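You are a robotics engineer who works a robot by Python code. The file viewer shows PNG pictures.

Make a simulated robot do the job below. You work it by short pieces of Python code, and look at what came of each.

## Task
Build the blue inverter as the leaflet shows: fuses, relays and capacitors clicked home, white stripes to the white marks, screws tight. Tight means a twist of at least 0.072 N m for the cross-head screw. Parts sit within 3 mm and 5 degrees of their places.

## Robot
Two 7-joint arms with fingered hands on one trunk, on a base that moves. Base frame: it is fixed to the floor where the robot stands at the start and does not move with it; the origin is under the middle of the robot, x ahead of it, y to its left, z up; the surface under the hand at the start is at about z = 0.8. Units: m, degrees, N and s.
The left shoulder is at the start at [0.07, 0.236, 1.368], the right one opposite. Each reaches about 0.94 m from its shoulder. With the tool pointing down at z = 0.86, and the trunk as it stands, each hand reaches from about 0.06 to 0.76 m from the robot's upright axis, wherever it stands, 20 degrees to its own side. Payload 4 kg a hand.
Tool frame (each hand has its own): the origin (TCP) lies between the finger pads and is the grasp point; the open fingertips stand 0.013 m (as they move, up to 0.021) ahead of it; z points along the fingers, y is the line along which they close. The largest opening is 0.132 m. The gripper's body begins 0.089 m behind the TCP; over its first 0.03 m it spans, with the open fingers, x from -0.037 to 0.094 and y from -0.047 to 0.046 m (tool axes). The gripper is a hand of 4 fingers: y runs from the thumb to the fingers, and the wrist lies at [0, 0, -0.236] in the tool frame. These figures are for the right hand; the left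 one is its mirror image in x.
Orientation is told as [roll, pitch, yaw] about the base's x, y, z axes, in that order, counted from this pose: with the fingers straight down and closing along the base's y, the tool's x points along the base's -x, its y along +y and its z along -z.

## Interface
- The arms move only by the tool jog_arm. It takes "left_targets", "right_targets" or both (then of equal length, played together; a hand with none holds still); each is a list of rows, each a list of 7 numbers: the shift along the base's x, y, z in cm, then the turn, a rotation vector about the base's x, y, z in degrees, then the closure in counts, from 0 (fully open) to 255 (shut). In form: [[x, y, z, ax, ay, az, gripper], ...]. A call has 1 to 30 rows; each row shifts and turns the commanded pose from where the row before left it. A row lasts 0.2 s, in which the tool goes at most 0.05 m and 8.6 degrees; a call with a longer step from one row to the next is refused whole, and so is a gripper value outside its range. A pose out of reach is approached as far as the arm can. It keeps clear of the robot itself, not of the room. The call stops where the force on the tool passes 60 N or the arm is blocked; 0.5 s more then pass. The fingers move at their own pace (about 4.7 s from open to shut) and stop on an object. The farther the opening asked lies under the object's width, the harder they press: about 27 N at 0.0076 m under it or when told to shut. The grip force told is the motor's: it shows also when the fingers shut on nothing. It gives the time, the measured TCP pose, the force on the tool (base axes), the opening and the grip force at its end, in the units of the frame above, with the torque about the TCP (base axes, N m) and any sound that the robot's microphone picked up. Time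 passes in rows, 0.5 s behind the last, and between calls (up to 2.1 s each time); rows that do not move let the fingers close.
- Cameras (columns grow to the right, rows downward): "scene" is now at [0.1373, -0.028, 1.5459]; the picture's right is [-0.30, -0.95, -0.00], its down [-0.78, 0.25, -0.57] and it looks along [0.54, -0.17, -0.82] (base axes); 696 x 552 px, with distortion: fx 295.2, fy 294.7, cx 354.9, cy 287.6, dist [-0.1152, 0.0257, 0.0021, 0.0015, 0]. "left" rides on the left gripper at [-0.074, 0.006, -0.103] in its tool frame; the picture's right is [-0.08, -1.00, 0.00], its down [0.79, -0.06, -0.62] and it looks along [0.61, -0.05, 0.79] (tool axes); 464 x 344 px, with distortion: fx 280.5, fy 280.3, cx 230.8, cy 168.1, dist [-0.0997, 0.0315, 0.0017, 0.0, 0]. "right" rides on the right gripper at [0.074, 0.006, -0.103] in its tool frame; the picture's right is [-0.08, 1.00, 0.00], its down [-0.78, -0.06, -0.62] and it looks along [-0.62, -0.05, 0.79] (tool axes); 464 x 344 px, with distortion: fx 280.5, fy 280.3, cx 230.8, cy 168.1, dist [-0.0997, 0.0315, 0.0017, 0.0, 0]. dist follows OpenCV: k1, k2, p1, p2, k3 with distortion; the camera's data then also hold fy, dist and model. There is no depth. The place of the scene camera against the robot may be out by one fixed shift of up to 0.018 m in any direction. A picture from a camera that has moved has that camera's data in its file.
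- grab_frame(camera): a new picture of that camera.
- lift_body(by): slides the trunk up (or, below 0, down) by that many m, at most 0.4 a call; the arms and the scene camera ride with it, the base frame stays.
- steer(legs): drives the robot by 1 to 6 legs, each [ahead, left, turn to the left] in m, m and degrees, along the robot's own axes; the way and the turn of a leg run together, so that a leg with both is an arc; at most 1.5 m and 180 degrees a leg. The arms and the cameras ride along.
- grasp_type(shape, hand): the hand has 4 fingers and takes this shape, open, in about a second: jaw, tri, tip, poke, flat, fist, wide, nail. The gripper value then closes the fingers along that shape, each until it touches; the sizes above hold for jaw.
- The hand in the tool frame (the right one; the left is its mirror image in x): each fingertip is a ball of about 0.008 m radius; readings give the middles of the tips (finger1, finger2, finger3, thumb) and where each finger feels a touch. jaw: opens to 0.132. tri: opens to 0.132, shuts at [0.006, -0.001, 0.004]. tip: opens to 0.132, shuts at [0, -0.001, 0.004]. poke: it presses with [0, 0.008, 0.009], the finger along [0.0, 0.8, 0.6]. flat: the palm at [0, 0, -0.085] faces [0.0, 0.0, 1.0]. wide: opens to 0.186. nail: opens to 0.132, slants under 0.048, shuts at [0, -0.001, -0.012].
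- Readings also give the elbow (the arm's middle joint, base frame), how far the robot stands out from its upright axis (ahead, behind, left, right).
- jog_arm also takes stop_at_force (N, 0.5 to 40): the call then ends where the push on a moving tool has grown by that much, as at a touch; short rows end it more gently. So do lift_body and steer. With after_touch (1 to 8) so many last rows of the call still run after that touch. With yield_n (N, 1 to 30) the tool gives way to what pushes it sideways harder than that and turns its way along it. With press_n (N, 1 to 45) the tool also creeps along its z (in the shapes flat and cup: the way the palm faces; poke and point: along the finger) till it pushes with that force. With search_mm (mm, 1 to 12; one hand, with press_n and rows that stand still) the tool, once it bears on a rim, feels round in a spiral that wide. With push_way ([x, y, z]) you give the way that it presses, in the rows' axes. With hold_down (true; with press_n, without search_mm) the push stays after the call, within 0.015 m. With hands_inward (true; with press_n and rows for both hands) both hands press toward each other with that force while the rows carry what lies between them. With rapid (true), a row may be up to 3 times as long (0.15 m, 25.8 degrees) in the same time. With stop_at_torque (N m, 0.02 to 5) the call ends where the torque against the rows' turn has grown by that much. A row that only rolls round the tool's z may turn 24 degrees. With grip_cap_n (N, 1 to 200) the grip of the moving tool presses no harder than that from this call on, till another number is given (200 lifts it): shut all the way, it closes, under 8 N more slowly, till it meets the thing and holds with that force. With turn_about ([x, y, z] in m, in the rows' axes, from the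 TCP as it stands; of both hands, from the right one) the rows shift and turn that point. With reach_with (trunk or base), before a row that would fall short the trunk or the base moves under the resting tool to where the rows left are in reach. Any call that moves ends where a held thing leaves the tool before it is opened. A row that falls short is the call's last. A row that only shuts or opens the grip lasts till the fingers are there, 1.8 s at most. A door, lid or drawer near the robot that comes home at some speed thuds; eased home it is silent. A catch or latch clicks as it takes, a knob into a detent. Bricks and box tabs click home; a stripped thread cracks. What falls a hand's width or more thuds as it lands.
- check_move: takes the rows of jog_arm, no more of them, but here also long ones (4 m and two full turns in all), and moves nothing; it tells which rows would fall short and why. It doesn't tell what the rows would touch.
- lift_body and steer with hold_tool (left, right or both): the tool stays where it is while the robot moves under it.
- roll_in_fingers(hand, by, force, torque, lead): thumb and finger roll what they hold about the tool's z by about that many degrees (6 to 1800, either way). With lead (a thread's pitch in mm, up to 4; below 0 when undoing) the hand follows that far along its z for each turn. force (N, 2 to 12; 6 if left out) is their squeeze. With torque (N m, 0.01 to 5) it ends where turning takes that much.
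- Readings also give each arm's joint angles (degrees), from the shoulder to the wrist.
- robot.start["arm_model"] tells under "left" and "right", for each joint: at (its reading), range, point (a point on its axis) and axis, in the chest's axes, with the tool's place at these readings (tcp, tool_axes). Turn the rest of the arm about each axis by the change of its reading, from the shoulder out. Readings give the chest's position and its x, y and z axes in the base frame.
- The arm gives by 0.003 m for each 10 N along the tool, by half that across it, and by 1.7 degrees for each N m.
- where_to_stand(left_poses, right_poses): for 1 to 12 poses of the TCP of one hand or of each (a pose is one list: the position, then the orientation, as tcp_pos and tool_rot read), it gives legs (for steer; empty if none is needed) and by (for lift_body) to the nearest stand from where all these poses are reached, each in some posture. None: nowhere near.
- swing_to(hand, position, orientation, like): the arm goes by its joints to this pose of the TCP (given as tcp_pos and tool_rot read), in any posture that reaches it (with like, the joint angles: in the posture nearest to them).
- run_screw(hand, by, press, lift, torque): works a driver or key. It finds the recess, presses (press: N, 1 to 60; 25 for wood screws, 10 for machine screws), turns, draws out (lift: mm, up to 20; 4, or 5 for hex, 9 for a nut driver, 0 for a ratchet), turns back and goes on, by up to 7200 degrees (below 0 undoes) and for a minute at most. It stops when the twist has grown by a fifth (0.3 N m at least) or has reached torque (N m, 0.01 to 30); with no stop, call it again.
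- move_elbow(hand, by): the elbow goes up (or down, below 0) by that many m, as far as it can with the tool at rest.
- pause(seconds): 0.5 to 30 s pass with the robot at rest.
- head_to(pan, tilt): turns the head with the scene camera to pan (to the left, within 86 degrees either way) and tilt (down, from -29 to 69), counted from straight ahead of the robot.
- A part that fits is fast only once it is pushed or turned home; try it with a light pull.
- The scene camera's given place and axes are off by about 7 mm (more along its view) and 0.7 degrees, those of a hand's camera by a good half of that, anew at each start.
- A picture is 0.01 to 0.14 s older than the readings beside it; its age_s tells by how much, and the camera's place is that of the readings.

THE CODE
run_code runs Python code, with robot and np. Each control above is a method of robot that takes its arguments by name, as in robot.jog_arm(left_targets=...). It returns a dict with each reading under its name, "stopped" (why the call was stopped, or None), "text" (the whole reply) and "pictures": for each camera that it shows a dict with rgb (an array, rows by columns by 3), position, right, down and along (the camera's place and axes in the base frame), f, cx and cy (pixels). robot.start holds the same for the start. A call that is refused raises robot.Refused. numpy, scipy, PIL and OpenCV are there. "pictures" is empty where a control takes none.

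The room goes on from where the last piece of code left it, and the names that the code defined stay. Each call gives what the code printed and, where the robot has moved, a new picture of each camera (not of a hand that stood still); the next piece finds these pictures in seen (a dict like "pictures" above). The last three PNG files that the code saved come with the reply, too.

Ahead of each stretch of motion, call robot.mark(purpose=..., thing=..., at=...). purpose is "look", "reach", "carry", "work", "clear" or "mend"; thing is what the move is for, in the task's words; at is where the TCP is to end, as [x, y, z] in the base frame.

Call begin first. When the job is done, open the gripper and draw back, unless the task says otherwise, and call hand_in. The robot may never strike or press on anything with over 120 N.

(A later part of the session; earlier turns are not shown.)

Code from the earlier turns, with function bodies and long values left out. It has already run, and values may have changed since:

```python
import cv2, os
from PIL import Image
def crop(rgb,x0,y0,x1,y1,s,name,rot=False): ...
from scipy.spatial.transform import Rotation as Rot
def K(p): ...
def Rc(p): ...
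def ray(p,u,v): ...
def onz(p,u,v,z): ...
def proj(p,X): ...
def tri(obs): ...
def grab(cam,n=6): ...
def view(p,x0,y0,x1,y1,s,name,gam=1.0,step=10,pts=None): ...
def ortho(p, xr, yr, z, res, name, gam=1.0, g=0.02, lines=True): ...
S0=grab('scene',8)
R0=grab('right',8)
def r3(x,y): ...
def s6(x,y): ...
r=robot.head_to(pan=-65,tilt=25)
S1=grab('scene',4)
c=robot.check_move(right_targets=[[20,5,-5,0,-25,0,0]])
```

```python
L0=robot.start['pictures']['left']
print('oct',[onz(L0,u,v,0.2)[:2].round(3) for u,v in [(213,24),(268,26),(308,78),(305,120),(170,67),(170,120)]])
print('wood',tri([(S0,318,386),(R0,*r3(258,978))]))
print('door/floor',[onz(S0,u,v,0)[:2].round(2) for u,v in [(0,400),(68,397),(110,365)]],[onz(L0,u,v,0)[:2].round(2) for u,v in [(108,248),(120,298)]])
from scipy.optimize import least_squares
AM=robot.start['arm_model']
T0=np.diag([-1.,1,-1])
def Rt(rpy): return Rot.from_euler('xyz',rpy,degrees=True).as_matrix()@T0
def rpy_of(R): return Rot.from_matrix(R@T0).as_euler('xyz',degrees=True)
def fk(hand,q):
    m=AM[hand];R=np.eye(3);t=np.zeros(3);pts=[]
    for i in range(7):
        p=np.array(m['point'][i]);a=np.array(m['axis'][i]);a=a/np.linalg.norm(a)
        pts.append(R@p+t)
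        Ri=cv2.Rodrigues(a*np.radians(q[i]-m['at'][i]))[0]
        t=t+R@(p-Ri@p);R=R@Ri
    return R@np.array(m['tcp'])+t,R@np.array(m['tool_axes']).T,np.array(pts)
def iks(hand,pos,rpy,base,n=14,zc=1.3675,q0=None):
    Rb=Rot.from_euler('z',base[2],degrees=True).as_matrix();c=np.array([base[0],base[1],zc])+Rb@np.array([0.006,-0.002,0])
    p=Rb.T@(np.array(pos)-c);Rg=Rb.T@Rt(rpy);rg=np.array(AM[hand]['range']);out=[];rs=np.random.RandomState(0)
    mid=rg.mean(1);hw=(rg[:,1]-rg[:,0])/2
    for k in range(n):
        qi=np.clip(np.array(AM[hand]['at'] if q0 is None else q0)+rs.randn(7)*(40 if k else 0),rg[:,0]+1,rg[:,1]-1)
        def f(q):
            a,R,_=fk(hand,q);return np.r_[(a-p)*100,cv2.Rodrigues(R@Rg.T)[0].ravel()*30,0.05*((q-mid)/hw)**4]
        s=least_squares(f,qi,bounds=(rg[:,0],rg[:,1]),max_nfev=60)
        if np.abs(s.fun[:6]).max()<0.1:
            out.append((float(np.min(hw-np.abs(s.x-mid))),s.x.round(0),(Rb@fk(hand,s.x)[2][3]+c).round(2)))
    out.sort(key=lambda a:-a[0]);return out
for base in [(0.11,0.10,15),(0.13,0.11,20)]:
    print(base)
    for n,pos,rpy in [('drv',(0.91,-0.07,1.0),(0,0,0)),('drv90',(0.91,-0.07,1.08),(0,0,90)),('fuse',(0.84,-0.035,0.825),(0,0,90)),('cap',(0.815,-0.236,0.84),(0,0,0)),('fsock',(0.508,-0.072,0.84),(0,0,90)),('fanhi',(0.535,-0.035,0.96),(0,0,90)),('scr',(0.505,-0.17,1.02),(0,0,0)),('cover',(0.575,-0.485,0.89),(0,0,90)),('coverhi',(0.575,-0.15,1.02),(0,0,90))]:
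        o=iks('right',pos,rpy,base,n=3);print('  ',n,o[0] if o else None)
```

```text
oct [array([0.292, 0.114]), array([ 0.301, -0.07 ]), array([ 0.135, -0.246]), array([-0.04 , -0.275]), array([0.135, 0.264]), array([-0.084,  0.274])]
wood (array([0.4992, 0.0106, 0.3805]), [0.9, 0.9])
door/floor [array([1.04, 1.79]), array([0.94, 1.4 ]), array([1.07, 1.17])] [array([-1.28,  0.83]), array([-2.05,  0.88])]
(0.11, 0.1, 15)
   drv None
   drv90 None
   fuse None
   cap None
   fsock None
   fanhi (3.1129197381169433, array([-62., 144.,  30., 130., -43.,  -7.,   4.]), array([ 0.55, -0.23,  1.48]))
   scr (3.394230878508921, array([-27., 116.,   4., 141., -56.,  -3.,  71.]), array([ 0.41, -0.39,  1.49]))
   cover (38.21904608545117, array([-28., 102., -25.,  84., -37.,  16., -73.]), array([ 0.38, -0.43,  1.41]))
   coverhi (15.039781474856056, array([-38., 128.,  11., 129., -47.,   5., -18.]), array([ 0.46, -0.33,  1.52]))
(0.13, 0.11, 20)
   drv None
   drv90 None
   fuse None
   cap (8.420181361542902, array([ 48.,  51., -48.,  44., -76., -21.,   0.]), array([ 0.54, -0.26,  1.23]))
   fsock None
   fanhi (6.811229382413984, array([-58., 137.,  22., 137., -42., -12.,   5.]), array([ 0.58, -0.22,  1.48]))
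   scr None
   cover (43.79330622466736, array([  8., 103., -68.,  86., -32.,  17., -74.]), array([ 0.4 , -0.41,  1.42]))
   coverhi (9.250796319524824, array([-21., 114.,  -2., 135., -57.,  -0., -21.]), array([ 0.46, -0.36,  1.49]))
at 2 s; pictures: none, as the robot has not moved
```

```python
def fkJ(hand,q):
    m=AM[hand];R=np.eye(3);t=np.zeros(3);pts=[];ax=[]
    for i in range(7):
        p=np.array(m['point'][i]);a=np.array(m['axis'][i]);a=a/np.linalg.norm(a)
        pts.append(R@p+t);ax.append(R@a)
        Ri=cv2.Rodrigues(a*np.radians(q[i]-m['at'][i]))[0]
        t=t+R@(p-Ri@p);R=R@Ri
    x=R@np.array(m['tcp'])+t;pts=np.array(pts);ax=np.array(ax)
    return x,R@np.array(m['tool_axes']).T,pts,np.vstack([np.cross(ax,x-pts).T,ax.T*0.3])
def iks(hand,pos,rpy,base,n=25,zc=1.3675):
    Rb=Rot.from_euler('z',base[2],degrees=True).as_matrix();c=np.array([base[0],base[1],zc])+Rb@np.array([0.006,-0.002,0])
    p=Rb.T@(np.array(pos)-c);Rg=Rb.T@Rt(rpy);rg=np.array(AM[hand]['range']);out=[];rs=np.random.RandomState(0)
    mid=rg.mean(1);hw=(rg[:,1]-rg[:,0])/2
    for k in range(n):
        q=mid+hw*rs.uniform(-.8,.8,7)
        for it in range(50):
            x,R,pts,J=fkJ(hand,q);e=np.r_[p-x,0.3*cv2.Rodrigues(Rg@R.T)[0].ravel()]
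            Ji=J.T@np.linalg.inv(J@J.T+1e-4*np.eye(6));dq=np.degrees(Ji@e)
            if it<42: dq+=(np.eye(7)-Ji@J)@(-12*((q-mid)/hw)**7)
            dq*=min(1,25/np.abs(dq).max());q=np.clip(q+dq,rg[:,0],rg[:,1])
        if np.linalg.norm(e)<1e-3: out.append((round(float(np.min(hw-np.abs(q-mid)))),q.round(0),(Rb@pts[3]+c).round(2)))
    out.sort(key=lambda a:-a[0]);o2=[]
    for o in out:
        if all(np.abs(o[1]-b[1]).max()>35 for b in o2): o2.append(o)
    return o2
for base,zc in [((0.12,0.11,20),1.3675),((0.12,0.11,20),1.25)]:
    print(base,zc)
    for n,pos,rpy in [('drv',(0.91,-0.07,1.0),(0,0,0)),('drv90',(0.91,-0.07,1.08),(0,0,90)),('fuse',(0.84,-0.035,0.825),(0,0,90)),('cap',(0.815,-0.236,0.84),(0,0,0)),('fsock',(0.508,-0.072,0.84),(0,0,90)),('fanhi',(0.535,-0.035,0.96),(0,0,90)),('scr',(0.505,-0.17,1.02),(0,0,0)),('cover',(0.575,-0.485,0.89),(0,0,90))]:
        print('  ',n,*iks('right',pos,rpy,base,n=16,zc=zc)[:3],sep='\n      ')
```

```text
(0.12, 0.11, 20) 1.3675
  
      drv
      (14, array([  59.,   19.,   22.,   34.,  -64., -101.,  -34.]), array([ 0.59, -0.1 ,  1.23]))
      (11, array([ 95.,  11., 136.,  36.,  62.,  40., 145.]), array([ 0.62, -0.06,  1.38]))
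      (10, array([  49.,   14.,   11.,   55.,    3., -105.,  -91.]), array([ 0.56, -0.08,  1.17]))
  
      drv90
      (14, array([103.,  11., 133.,  38.,  70.,  43.,  58.]), array([ 0.61, -0.05,  1.42]))
      (8, array([ 101.,   24., -135.,   31.,  -76.,   39.,  -63.]), array([ 0.61, -0.09,  1.41]))
      (0, array([  81.,   25.,    4.,    8.,  -84.,  -90., -102.]), array([ 0.62, -0.12,  1.35]))
  
      fuse
      (24, array([ 44.,   1.,  18.,  40.,  60., -77., 127.]), array([ 0.52, -0.01,  1.14]))
      (23, array([  41.,   19.,    4.,   40.,  -61.,  -77., -115.]), array([ 0.53, -0.11,  1.14]))
      (21, array([ 74.,  -1., 114.,  39.,  63.,   8.,  67.]), array([0.59, 0.01, 1.26]))
  
      cap
      (26, array([ 30.,  26.,  33.,  50., -58., -87., -53.]), array([ 0.49, -0.18,  1.12]))
      (23, array([ 77.,  16., 121.,  48.,  61.,   9., 131.]), array([ 0.61, -0.09,  1.28]))
      (22, array([ 26.,  18.,  33.,  62., -11., -93., -96.]), array([ 0.47, -0.15,  1.09]))
  
      fsock
      (21, array([  57.,   67., -100.,  123.,  -61.,  -32.,  -21.]), array([ 0.5 , -0.33,  1.28]))
      (10, array([ -22.,   20.,  -13.,  123.,   62., -105.,  158.]), array([ 0.22, -0.23,  1.05]))
      (3, array([ -17.,  -20.,   33.,  125.,  -37., -102., -161.]), array([ 0.17, -0.01,  1.04]))
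  
      fanhi
      (10, array([  90.,   63., -112.,  134.,  -74.,  -15.,   -1.]), array([ 0.54, -0.3 ,  1.36]))
      (8, array([-58., 136.,  23., 136., -43., -11.,   3.]), array([ 0.57, -0.23,  1.48]))
  
      scr
      (0, array([ 10., 106., -30., 144., -65.,  -6.,  67.]), array([ 0.4 , -0.4 ,  1.45]))
  
      cover
      (45, array([  7., 102., -65.,  84., -34.,  17., -75.]), array([ 0.39, -0.41,  1.42]))
      (35, array([  61.,  100., -103.,   82.,  -49.,   10.,  -85.]), array([ 0.36, -0.42,  1.38]))
      (22, array([ 94.,  44., 125.,  81.,  53.,   8., -17.]), array([ 0.58, -0.25,  1.37]))
(0.12, 0.11, 20) 1.25
  
      drv
      (8, array([109.,  11., 139.,  44.,  64.,  50., 142.]), array([ 0.6 , -0.05,  1.34]))
      (0, array([ 86.,  25.,   5.,   4., -84., -93., -11.]), array([ 0.62, -0.12,  1.26]))
  
      drv90
      (1, array([117.,  14., 146.,  42.,  64.,  63.,  53.]), array([ 0.59, -0.07,  1.38]))
  
      fuse
      (15, array([ 91.,  -8., 118.,  61.,  65.,  14.,  54.]), array([0.59, 0.05, 1.24]))
      (13, array([  86.,   39., -108.,   59.,  -71.,    8.,  -48.]), array([ 0.61, -0.17,  1.22]))
      (4, array([  40.,    4.,   31.,   65.,  -54., -111., -135.]), array([ 0.51, -0.04,  1.  ]))
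  
      cap
      (23, array([ 96.,  12., 122.,  67.,  61.,  18., 118.]), array([ 0.62, -0.06,  1.27]))
      (9, array([  83.,   62., -100.,   62.,  -75.,    4.,   21.]), array([ 0.55, -0.29,  1.22]))
      (4, array([  29.,   18.,   33.,   77.,   -6., -111., -101.]), array([ 0.48, -0.14,  0.98]))
  
      fsock
      (5, array([  82.,   72., -106.,  139.,  -76.,  -19.,   -5.]), array([ 0.5 , -0.34,  1.22]))
      (4, array([-55., 130.,  16., 140., -42., -16.,  -2.]), array([ 0.55, -0.26,  1.36]))
      (1, array([113., -22., 144., 140.,  44., -16.,   9.]), array([0.52, 0.13, 1.35]))
  
      fanhi
      (1, array([ 121.,   63., -121.,  143.,  -78.,    6.,    7.]), array([ 0.52, -0.31,  1.33]))
      (0, array([-30., 140.,  17., 144., -43.,   8.,   8.]), array([ 0.49, -0.23,  1.47]))
  
      scr
  
      cover
      (35, array([123.,  41., 112.,  93.,  44.,  22., -29.]), array([ 0.55, -0.25,  1.37]))
      (31, array([ 19., 116., -65.,  93., -44.,  22., -76.]), array([ 0.35, -0.4 ,  1.37]))
at 2 s; pictures: none, as the robot has not moved
```

```python
robot.mark(purpose="reach",thing="inverter case and parts on the bench",at=[0.657,-0.118,1.124])
a=np.radians(10);v=np.array([[np.cos(a),np.sin(a)],[-np.sin(a),np.cos(a)]])@np.array([0.13,0.11])*1.005
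r=robot.steer(legs=[[float(v[0]),float(v[1]),20]]); print(r['stopped'])
r=robot.head_to(pan=-38,tilt=54); print(r['text'])
S2=grab('scene',8)
ortho(S2,(0.35,1.05),(-0.75,0.6),0.8,0.001,'a.png',g=0.1)
```

```text
None
time: 5.0
left_tcp_pos: [0.4905, 0.3114, 1.1114]
left_tool_rot: [0.0, 0.1, 20.1]
left_force: [-0.2, -0.7, -0.4]
left_ft_torque: [0.0, -0.01, 0.01]
left_opening: 0.1322
left_grip_force: 0.1
left_shape: jaw
left_fingertips: [[-0.0226, 0.0739, 0.0046], [0.0001, 0.0739, 0.005], [0.023, 0.0738, 0.0043], [0.0002, -0.0764, 0.0039]]
left_joint angles: [124.3, 19.2, -117.0, 124.3, -60.1, 18.7, -77.7]
left_elbow: [0.3568, 0.5384, 1.546]
right_tcp_pos: [0.6585, -0.1192, 1.1249]
right_tool_rot: [0.1, 0.2, 20.0]
right_force: [0.0, -0.3, -0.3]
right_ft_torque: [0.03, 0.0, -0.02]
right_opening: 0.1322
right_grip_force: 0.0
right_shape: jaw
right_fingertips: [[0.0228, 0.0736, 0.0043], [0.0001, 0.0743, 0.004], [-0.023, 0.0743, 0.0048], [-0.0005, -0.0746, 0.0041]]
right_joint angles: [-19.3, 131.3, 7.2, 123.8, -53.7, 22.6, 51.3]
right_elbow: [0.466, -0.2931, 1.5762]
trunk travel left (down, up): [-0.847, 0.093]
robot x, y, heading: [0.1326, 0.1121, 20.1]
stands out: [0.506, 0.288, 0.396, 0.58]
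chest position: [0.135, 0.1109, 1.367]
chest axes: [[0.9393, 0.343, -0.003], [-0.343, 0.9393, 0.0011], [0.0032, 0.0, 1.0]]
head pan, tilt: [-38.0, 54.0]
at 5 s; pictures: scene, right, left, a.png
```

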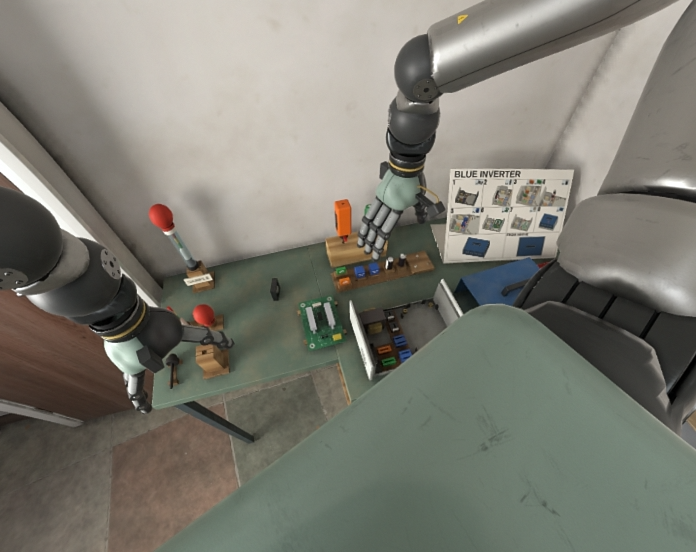

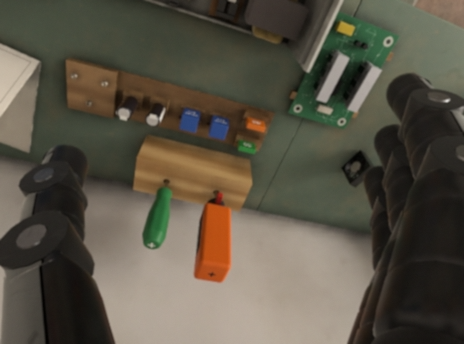

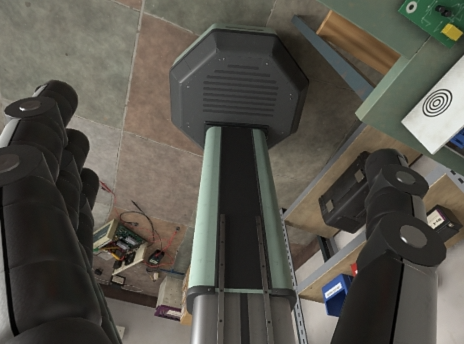

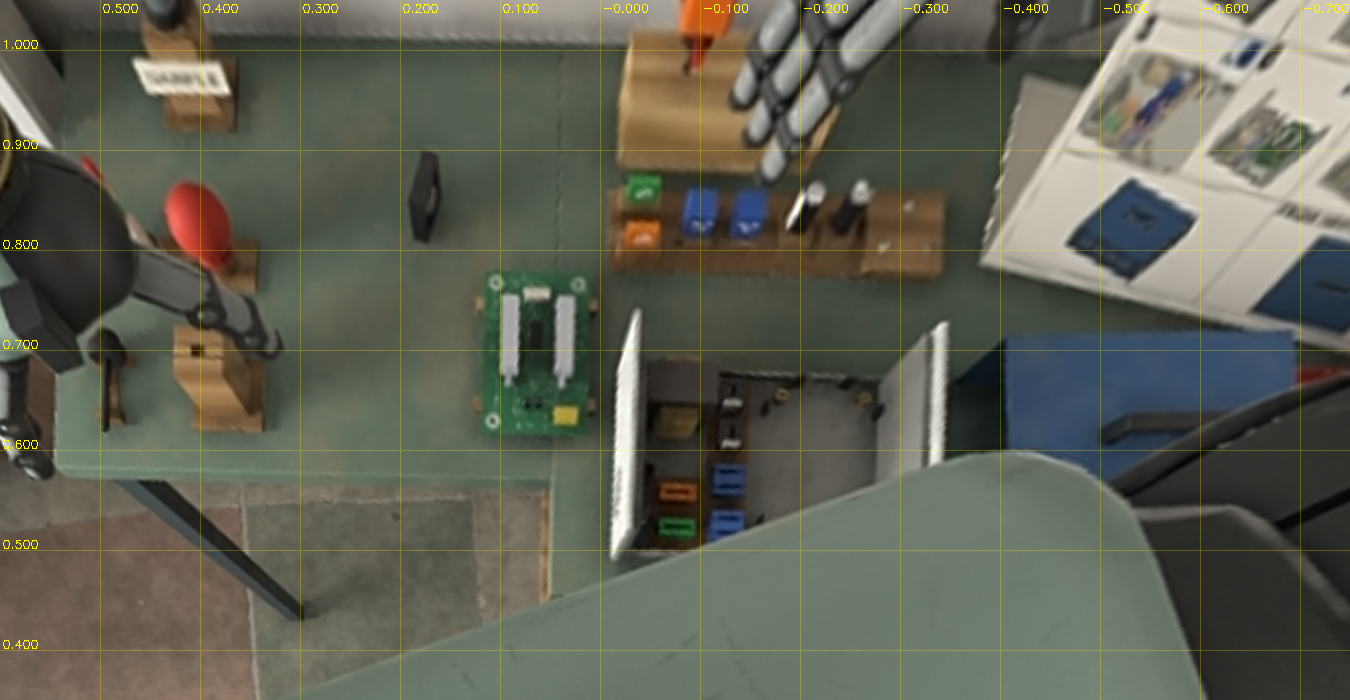

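```python
R2=grab('right',8);L2=grab('left',6)
view(S2,440,165,580,268,9,'a.png')
view(R2,50,0,410,200,4,'b.png',gam=0.7,step=20)
view(L2,364,0,464,180,6,'c.png',gam=0.8)
```

```text
at 5 s; pictures: a.png, b.png, c.png
```

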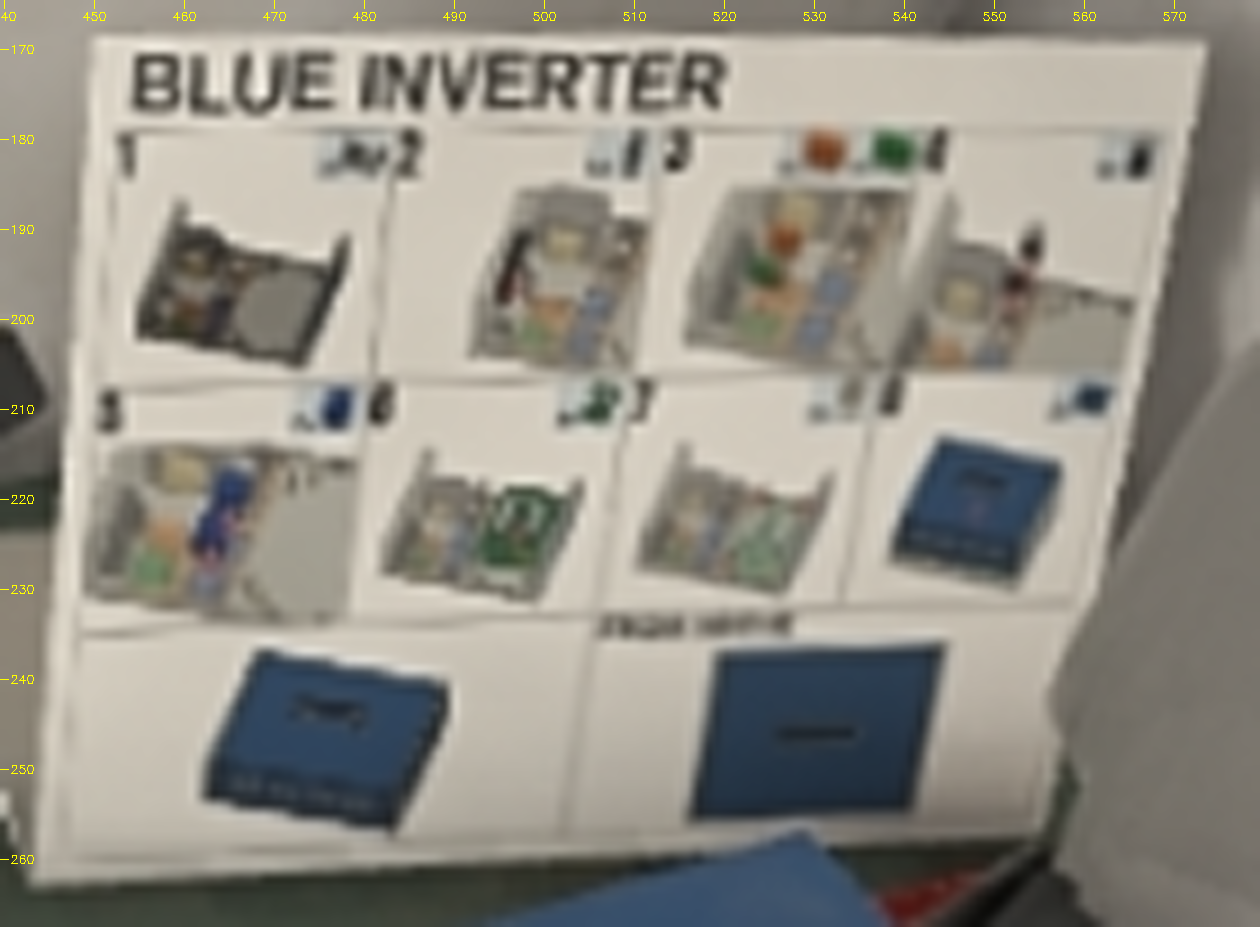

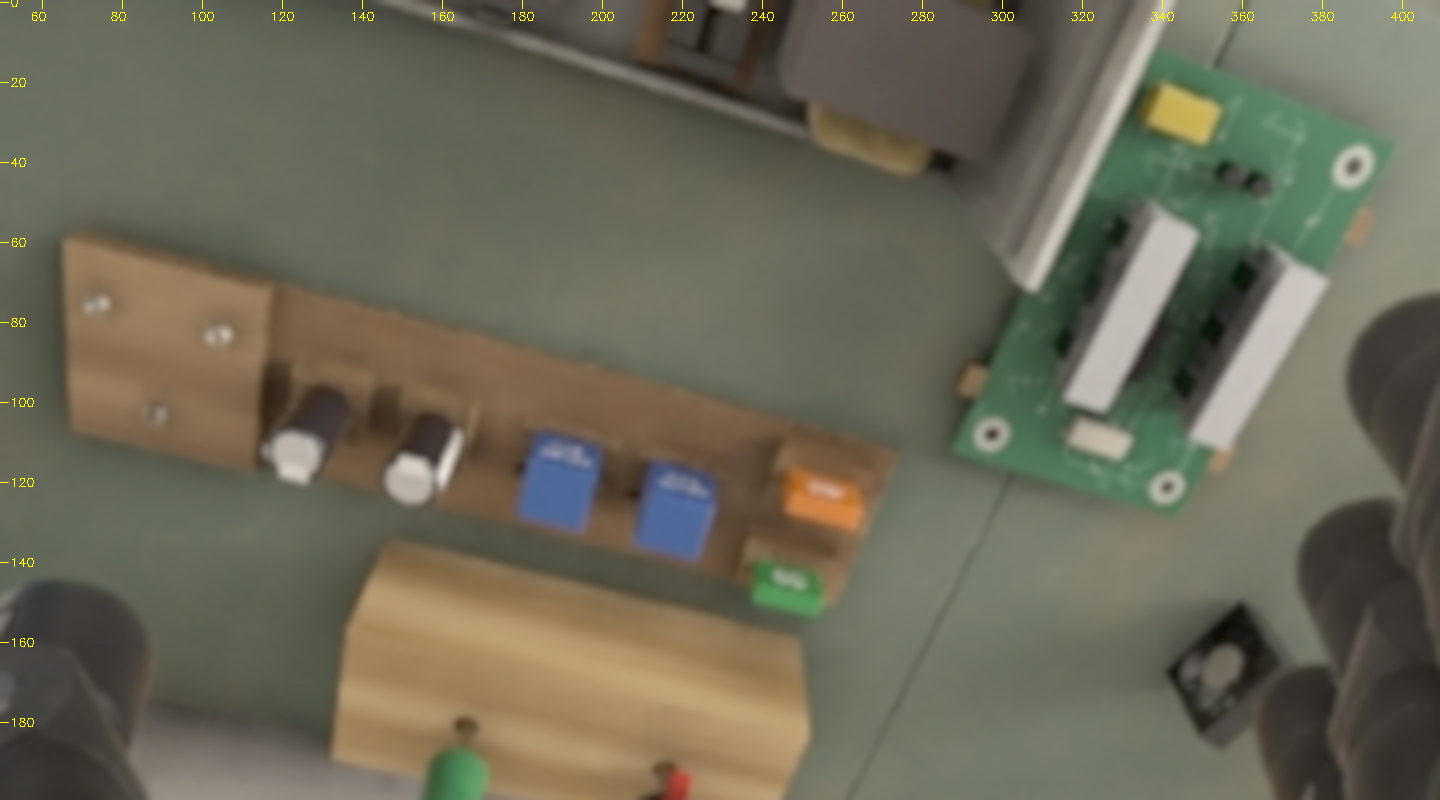

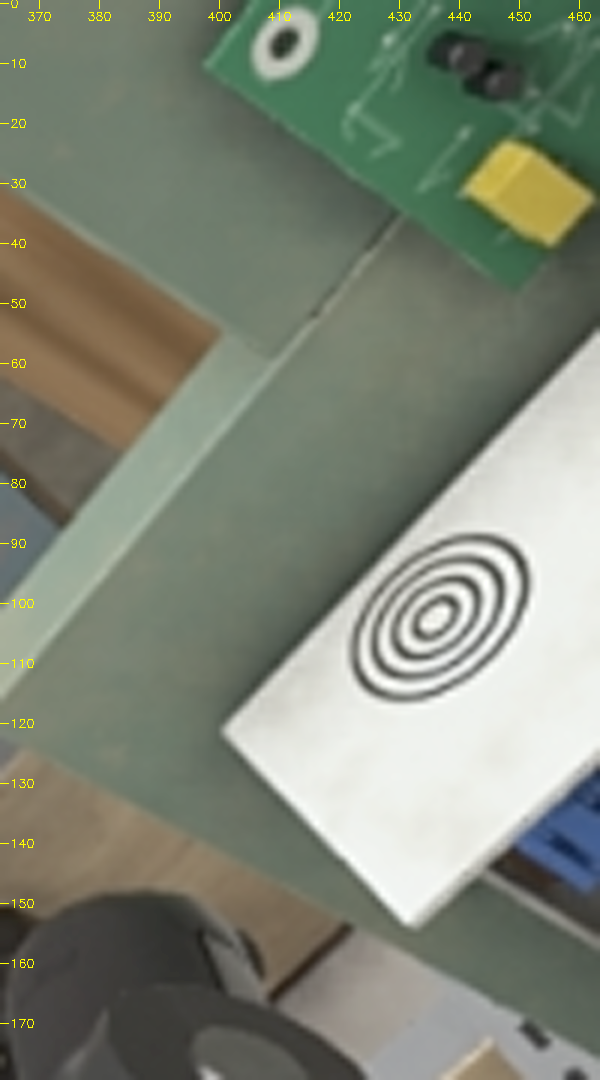

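```python
from scipy.spatial.transform import Slerp
from scipy.interpolate import PchipInterpolator
ST={'r':r}
def show(r,h='right',full=False):
    if h+'_tcp_pos' in r: ST['r']=r
    skip=('left_','trunk','stands','chest axes','head pan') if h=='right' else ('right_','trunk','stands','chest axes','head pan')
    if not full: skip=skip+(h+'_fingertips',h+'_shape','robot x')
    print(' | '.join(l.replace(h+'_','') for l in r['text'].split('\n') if not l.startswith(skip)),'| STOP:',r['stopped']); return r
def cur(h='right'): return np.array(ST['r'][h+'_tcp_pos']),Rt(ST['r'][h+'_tool_rot'])
G={'right':0,'left':0}
def mkrows(wps,g=None,h='right',v=0.04,w=7.5,ease=True):
    p,R=cur(h);Ps=[p];Rs=[R]
    for pos,rpy in wps:
        Ps.append(np.array(pos,float));Rs.append(Rs[-1] if rpy is None else (Rt(rpy) if np.ndim(rpy)==1 else rpy))
    d=[max(np.linalg.norm(Ps[i+1]-Ps[i])/v,np.degrees(Rot.from_matrix(Rs[i+1]@Rs[i].T).magnitude())/w,1e-3) for i in range(len(wps))]
    s=np.r_[0,np.cumsum(d)];fp=PchipInterpolator(s,np.array(Ps));fr=Slerp(s,Rot.from_matrix(Rs))
    n=int(np.ceil(s[-1]))+(1 if ease and s[-1]>1 else 0)
    while True:
        wt=np.ones(n)
        if ease and n>2: wt[0]=wt[-1]=0.5
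        t=np.minimum(np.r_[0,np.cumsum(wt)]/wt.sum()*s[-1],s[-1]);pp=fp(t);rr=fr(t)
        dp=np.diff(pp,axis=0)*100;dr=np.array([(rr[i+1]*rr[i].inv()).as_rotvec(degrees=True) for i in range(n)])
        if np.linalg.norm(dp,axis=1).max()<4.9 and np.linalg.norm(dr,axis=1).max()<8.5: break
        n+=1
    g=G[h] if g is None else g
    return [[*map(float,dp[i]),*map(float,dr[i]),float(g)] for i in range(n)]
def jog(rows,h='right',quiet=False,**kw):
    for i in range(0,len(rows),30):
        r=robot.jog_arm(**{h+'_targets':rows[i:i+30]},**kw);ST['r']=r
        if r['stopped']: break
    G[h]=rows[-1][6]
    return r if quiet else show(r,h)
def go(wps,g=None,h='right',v=0.04,w=7.5,check=True,**kw):
    rows=mkrows(wps,g,h,v,w)
    if check:
        c=robot.check_move(**{h+'_targets':rows[:30]})
        if 'every row is in reach' not in c['text']: print('NOT MOVED',c['text']); raise RuntimeError('reach')
    return jog(rows,h,**kw)
def chk(wps,h='right',v=0.04,w=7.5):
    rows=mkrows(wps,None,h,v,w)
    while len(rows)>30:
        o=[]
        for i in range(0,len(rows),2):
            a=rows[i:i+2];rr=Rot.identity()
            for b in a: rr=Rot.from_rotvec(b[3:6],degrees=True)*rr
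            o.append([*map(float,np.sum([b[:3] for b in a],0)),*map(float,rr.as_rotvec(degrees=True)),a[-1][6]])
        rows=o
    print(len(rows),robot.check_move(**{h+'_targets':rows})['text'])
robot.mark(purpose="look",thing="leaflet",at=[0.735,-0.52,1.01])
r=go([((0.735,-0.52,1.01),(0,-40,-27))])
R3=grab('right',8)
crop(R3['rgb'],0,0,464,344,3.2,'a.png',True)
```

```text
time: 8.6 | tcp_pos: [0.7349, -0.5168, 1.0115] | tool_rot: [-0.3, -40.1, -26.8] | force: [-0.1, 0.6, -0.6] | ft_torque: [0.0, 0.0, -0.01] | opening: 0.1322 | grip_force: 0.1 | joint angles: [18.1, 112.4, -71.3, 97.8, -8.5, -14.0, 44.9] | elbow: [0.3706, -0.4088, 1.4693] | right joints allow a turn about the tool's z of: [140.0, -260.0] | chest position: [0.135, 0.1094, 1.3688] | STOP: None
at 9 s; pictures: scene, right, a.png
```

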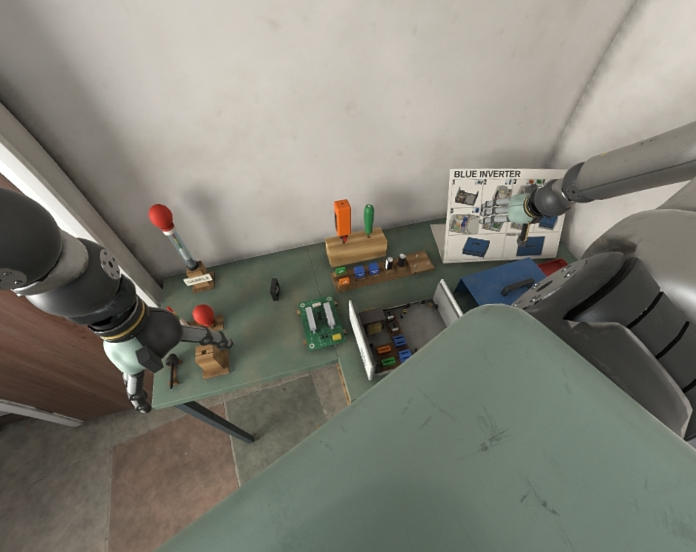

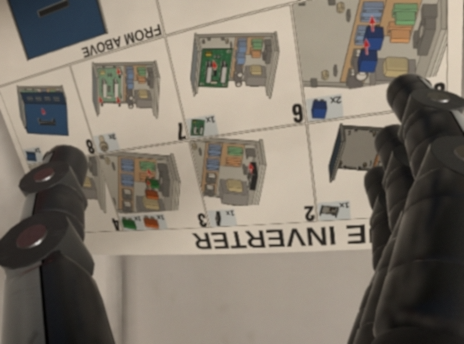

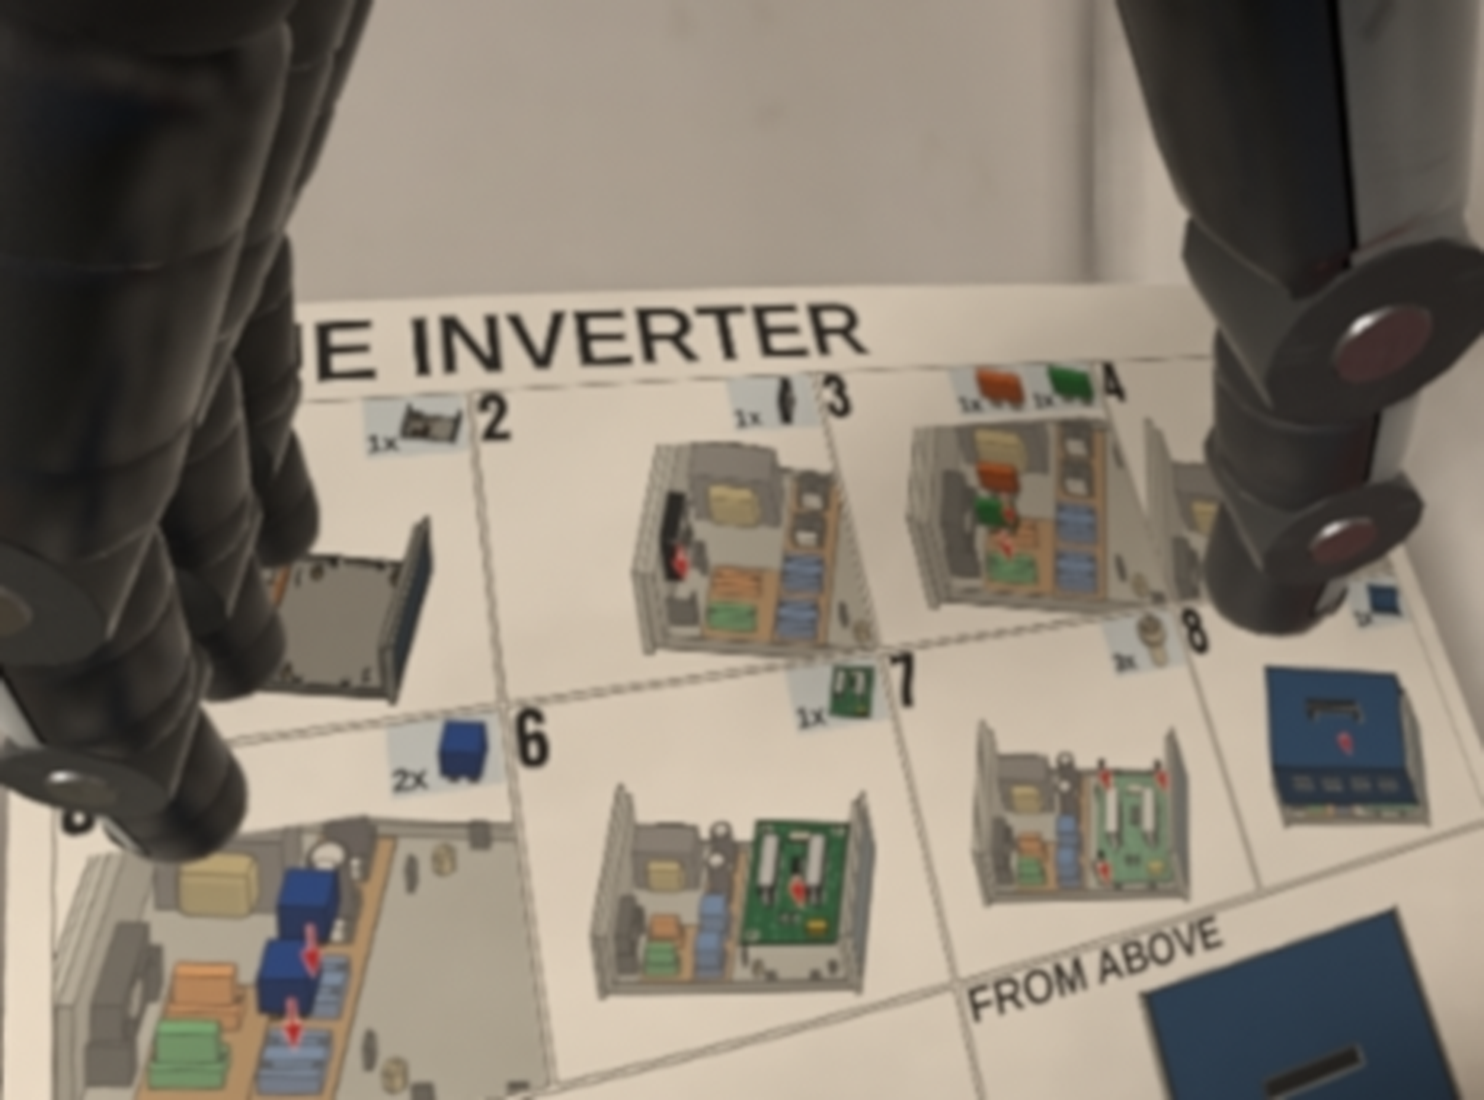

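```python
S3=grab('scene',8)
def rv(p,x0,y0,x1,y1,s,gam=1):
    im=cv2.resize(p['rgb'][y0:y1,x0:x1][::-1,::-1],None,fx=s,fy=s,interpolation=cv2.INTER_CUBIC);return (255*(im/255.)**gam).astype(np.uint8)
Image.fromarray(np.hstack([rv(R3,340,0,455,100,7,.8),rv(R3,185,130,275,230,7,.7)])).save('a.png')
view(S3,260,265,360,360,10,'b.png',gam=0.55)
view(R2,325,135,385,200,14,'c.png',gam=0.5)
```

```text
at 9 s; pictures: a.png, b.png, c.png
```

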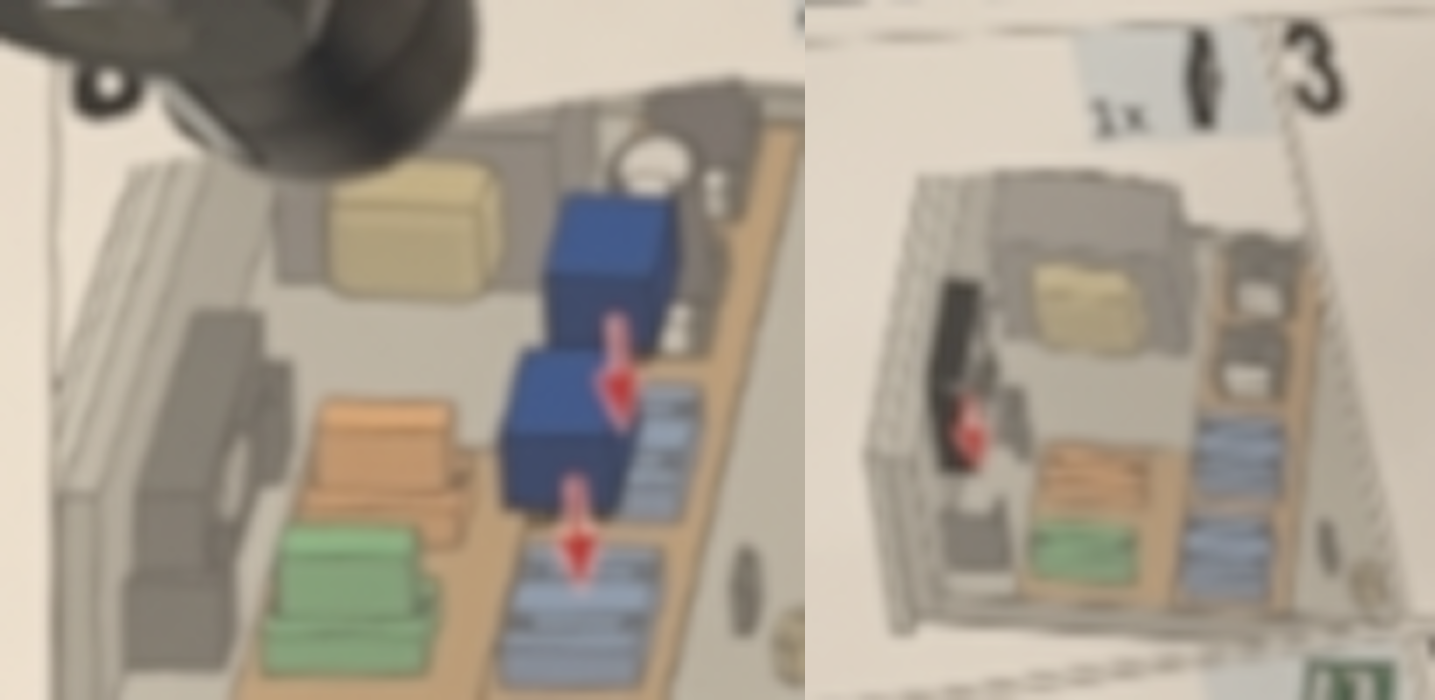

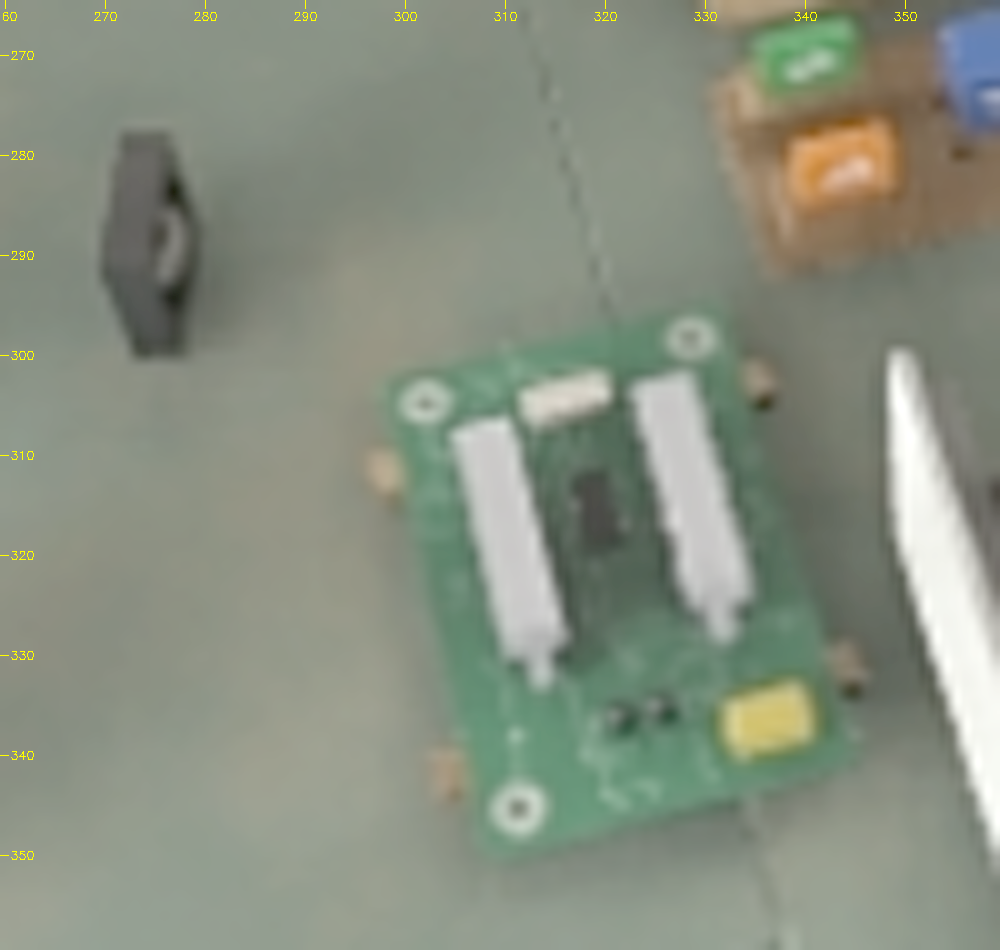

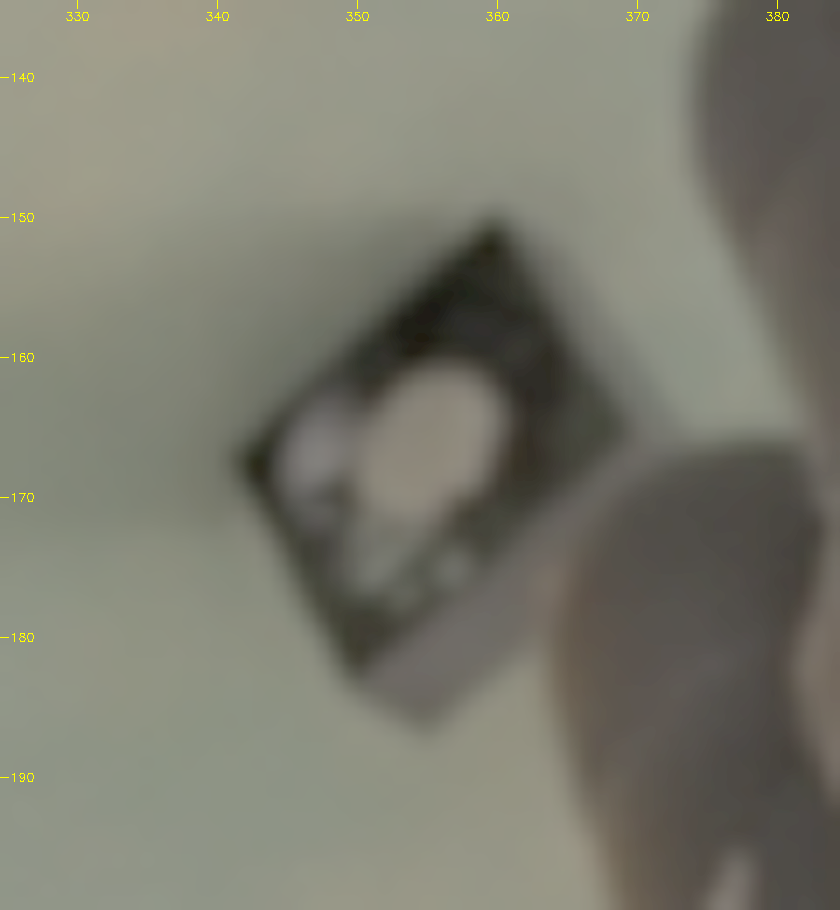

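```python
RD={'R0':robot.start,'R3':ST['r']}
print('fan', tri([(S3,276.3,277.8),(R2,349.7,183.3)]), tri([(S3,278,300),(R2,360,149.7)]),[onz(S3,u,v,0.842) for u,v in [(271.5,277.8),(276.3,277.8),(269.7,291.5),(274.6,291.5)]],[onz(R2,u,v,0.792) for u,v in [(360,149.7),(341,167.5)]])
robot.mark(purpose="reach",thing="fan",at=[0.833,0.178,0.84])
r=show(robot.grasp_type(shape='tip',hand='right'),full=True)
r=go([((0.59,-0.15,0.97),(0,0,80))],g=0)
R4=grab('right',8);S4=grab('scene',6);RD['R4']=r
view(R4,0,0,464,344,3,'a.png',gam=0.7,step=20)
```

```text
fan (array([0.8477, 0.158 , 0.8539]), [1.7, 1.7]) (array([0.8003, 0.1703, 0.8077]), [1.5, 1.5]) [array([0.8646, 0.1736, 0.842 ]), array([0.8599, 0.1594, 0.842 ]), array([0.8149, 0.1863, 0.842 ]), array([0.8104, 0.1723, 0.842 ])] [array([0.8065, 0.1807, 0.792 ]), array([0.8556, 0.1662, 0.792 ])]
time: 9.5 | tcp_pos: [0.735, -0.5168, 1.0115] | tool_rot: [-0.3, -39.9, -26.8] | force: [-0.2, 0.5, 0.4] | ft_torque: [-0.01, 0.0, 0.01] | opening: 0.1323 | grip_force: 0.1 | shape: tip | fingertips: [[0.0228, 0.1009, -0.0113], [0.0001, 0.0743, 0.004], [-0.0231, 0.101, -0.0115], [-0.0003, -0.0763, 0.0038]] | joint angles: [18.1, 112.4, -71.3, 97.7, -8.5, -14.0, 44.9] | elbow: [0.3706, -0.4088, 1.4693] | robot x, y, heading: [0.1326, 0.1121, 20.1] | chest position: [0.1351, 0.1094, 1.3688] | STOP: None
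time: 13.1 | tcp_pos: [0.5888, -0.149, 0.9698] | tool_rot: [0.1, -0.2, 79.7] | force: [-0.2, -0.3, 0.6] | ft_torque: [0.02, -0.02, 0.02] | opening: 0.1322 | grip_force: 0.1 | joint angles: [-36.4, 112.5, 5.0, 129.1, -52.5, -5.2, -14.0] | elbow: [0.4867, -0.3511, 1.4596] | right joints allow a turn about the tool's z of: [190.0, -160.0] | chest position: [0.1347, 0.1111, 1.3678] | STOP: None
at 13 s; pictures: scene, right, a.png
```

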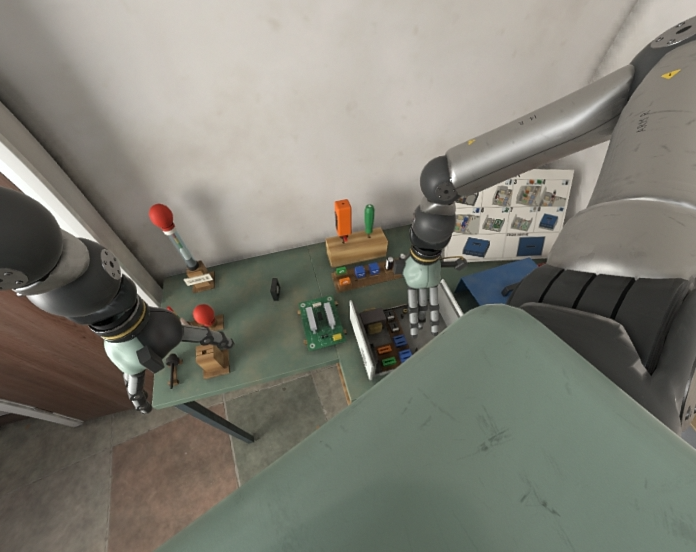

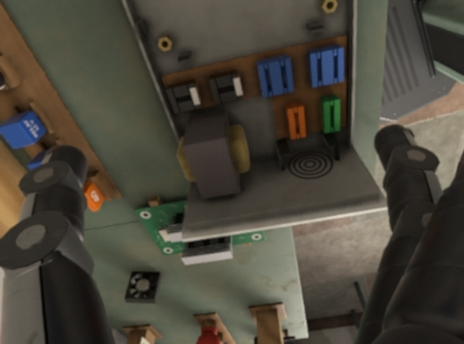

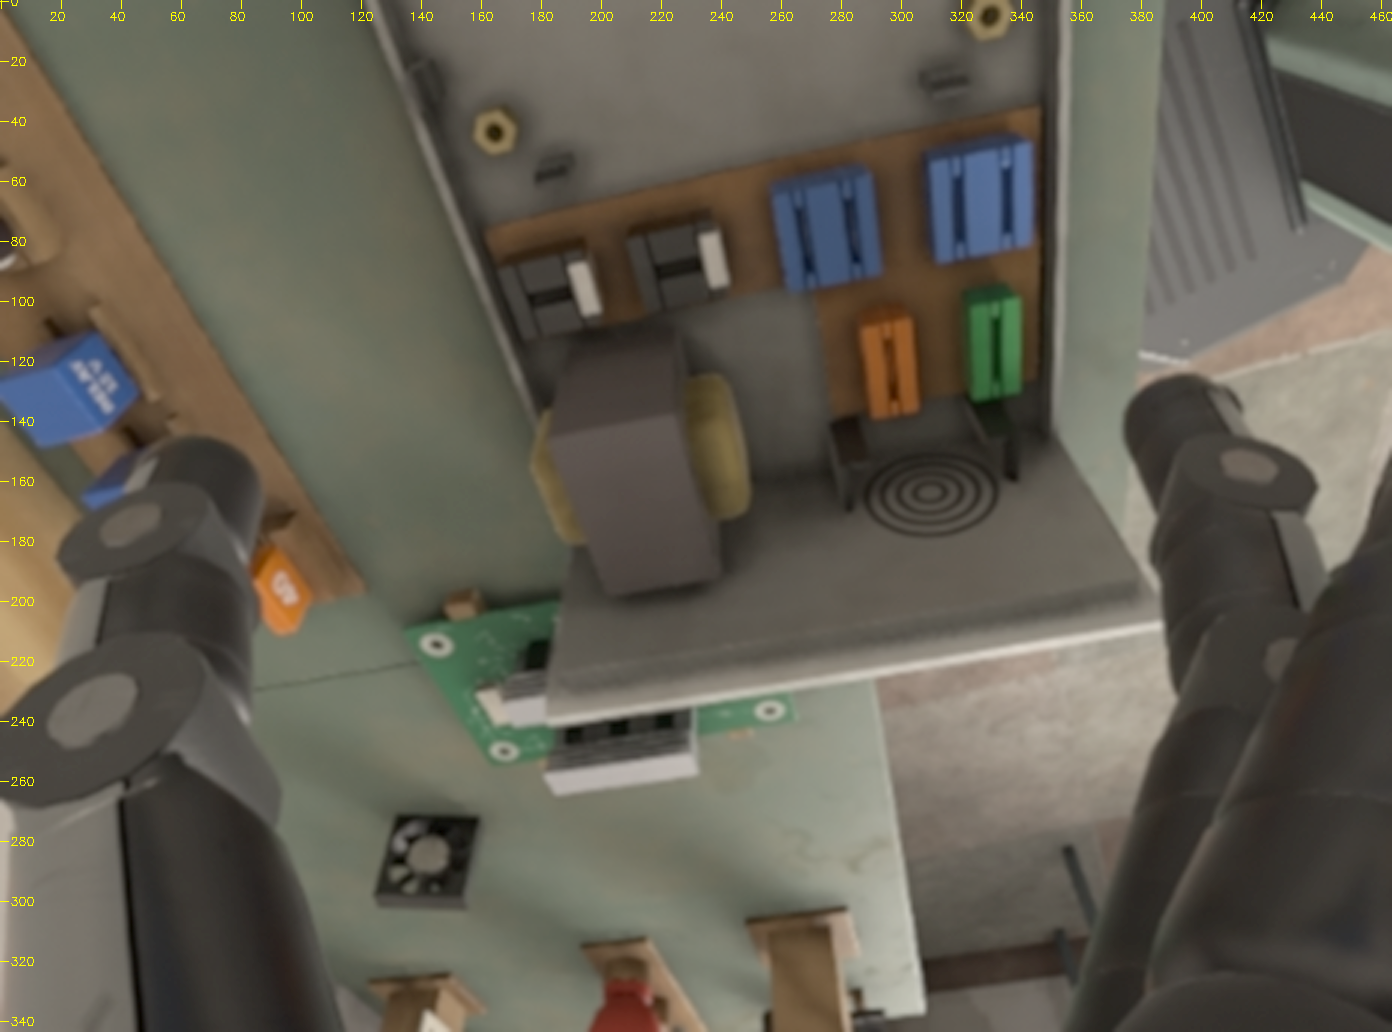

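```python
chk([((0.73,0.04,0.96),(0,0,77)),((0.832,0.18,0.90),(0,0,74)),((0.832,0.18,0.84),(0,0,74))])
view(R4,255,0,365,90,12,'a.png',gam=0.7)
view(R4,255,85,365,185,12,'b.png',gam=0.5)
view(R4,130,15,250,120,11,'c.png',gam=0.55)
```

```text
14 right hand would fall short: row 7, 8, 9, 10, 11, 12, 13, 14 (row 7: joint 1, 2 at its end (1 is at the shoulder); short by 0.014 m and 0.0 degrees; another posture of the arm reaches the last pose; with reach_with the robot looks for a place from which the rows are in reach)
right fingertips at the last pose, as now bent (base frame): [[0.726, 0.185, 0.852], [0.761, 0.2, 0.835], [0.739, 0.23, 0.852], [0.905, 0.159, 0.836]]
at 13 s; pictures: scene, a.png, b.png, c.png
```

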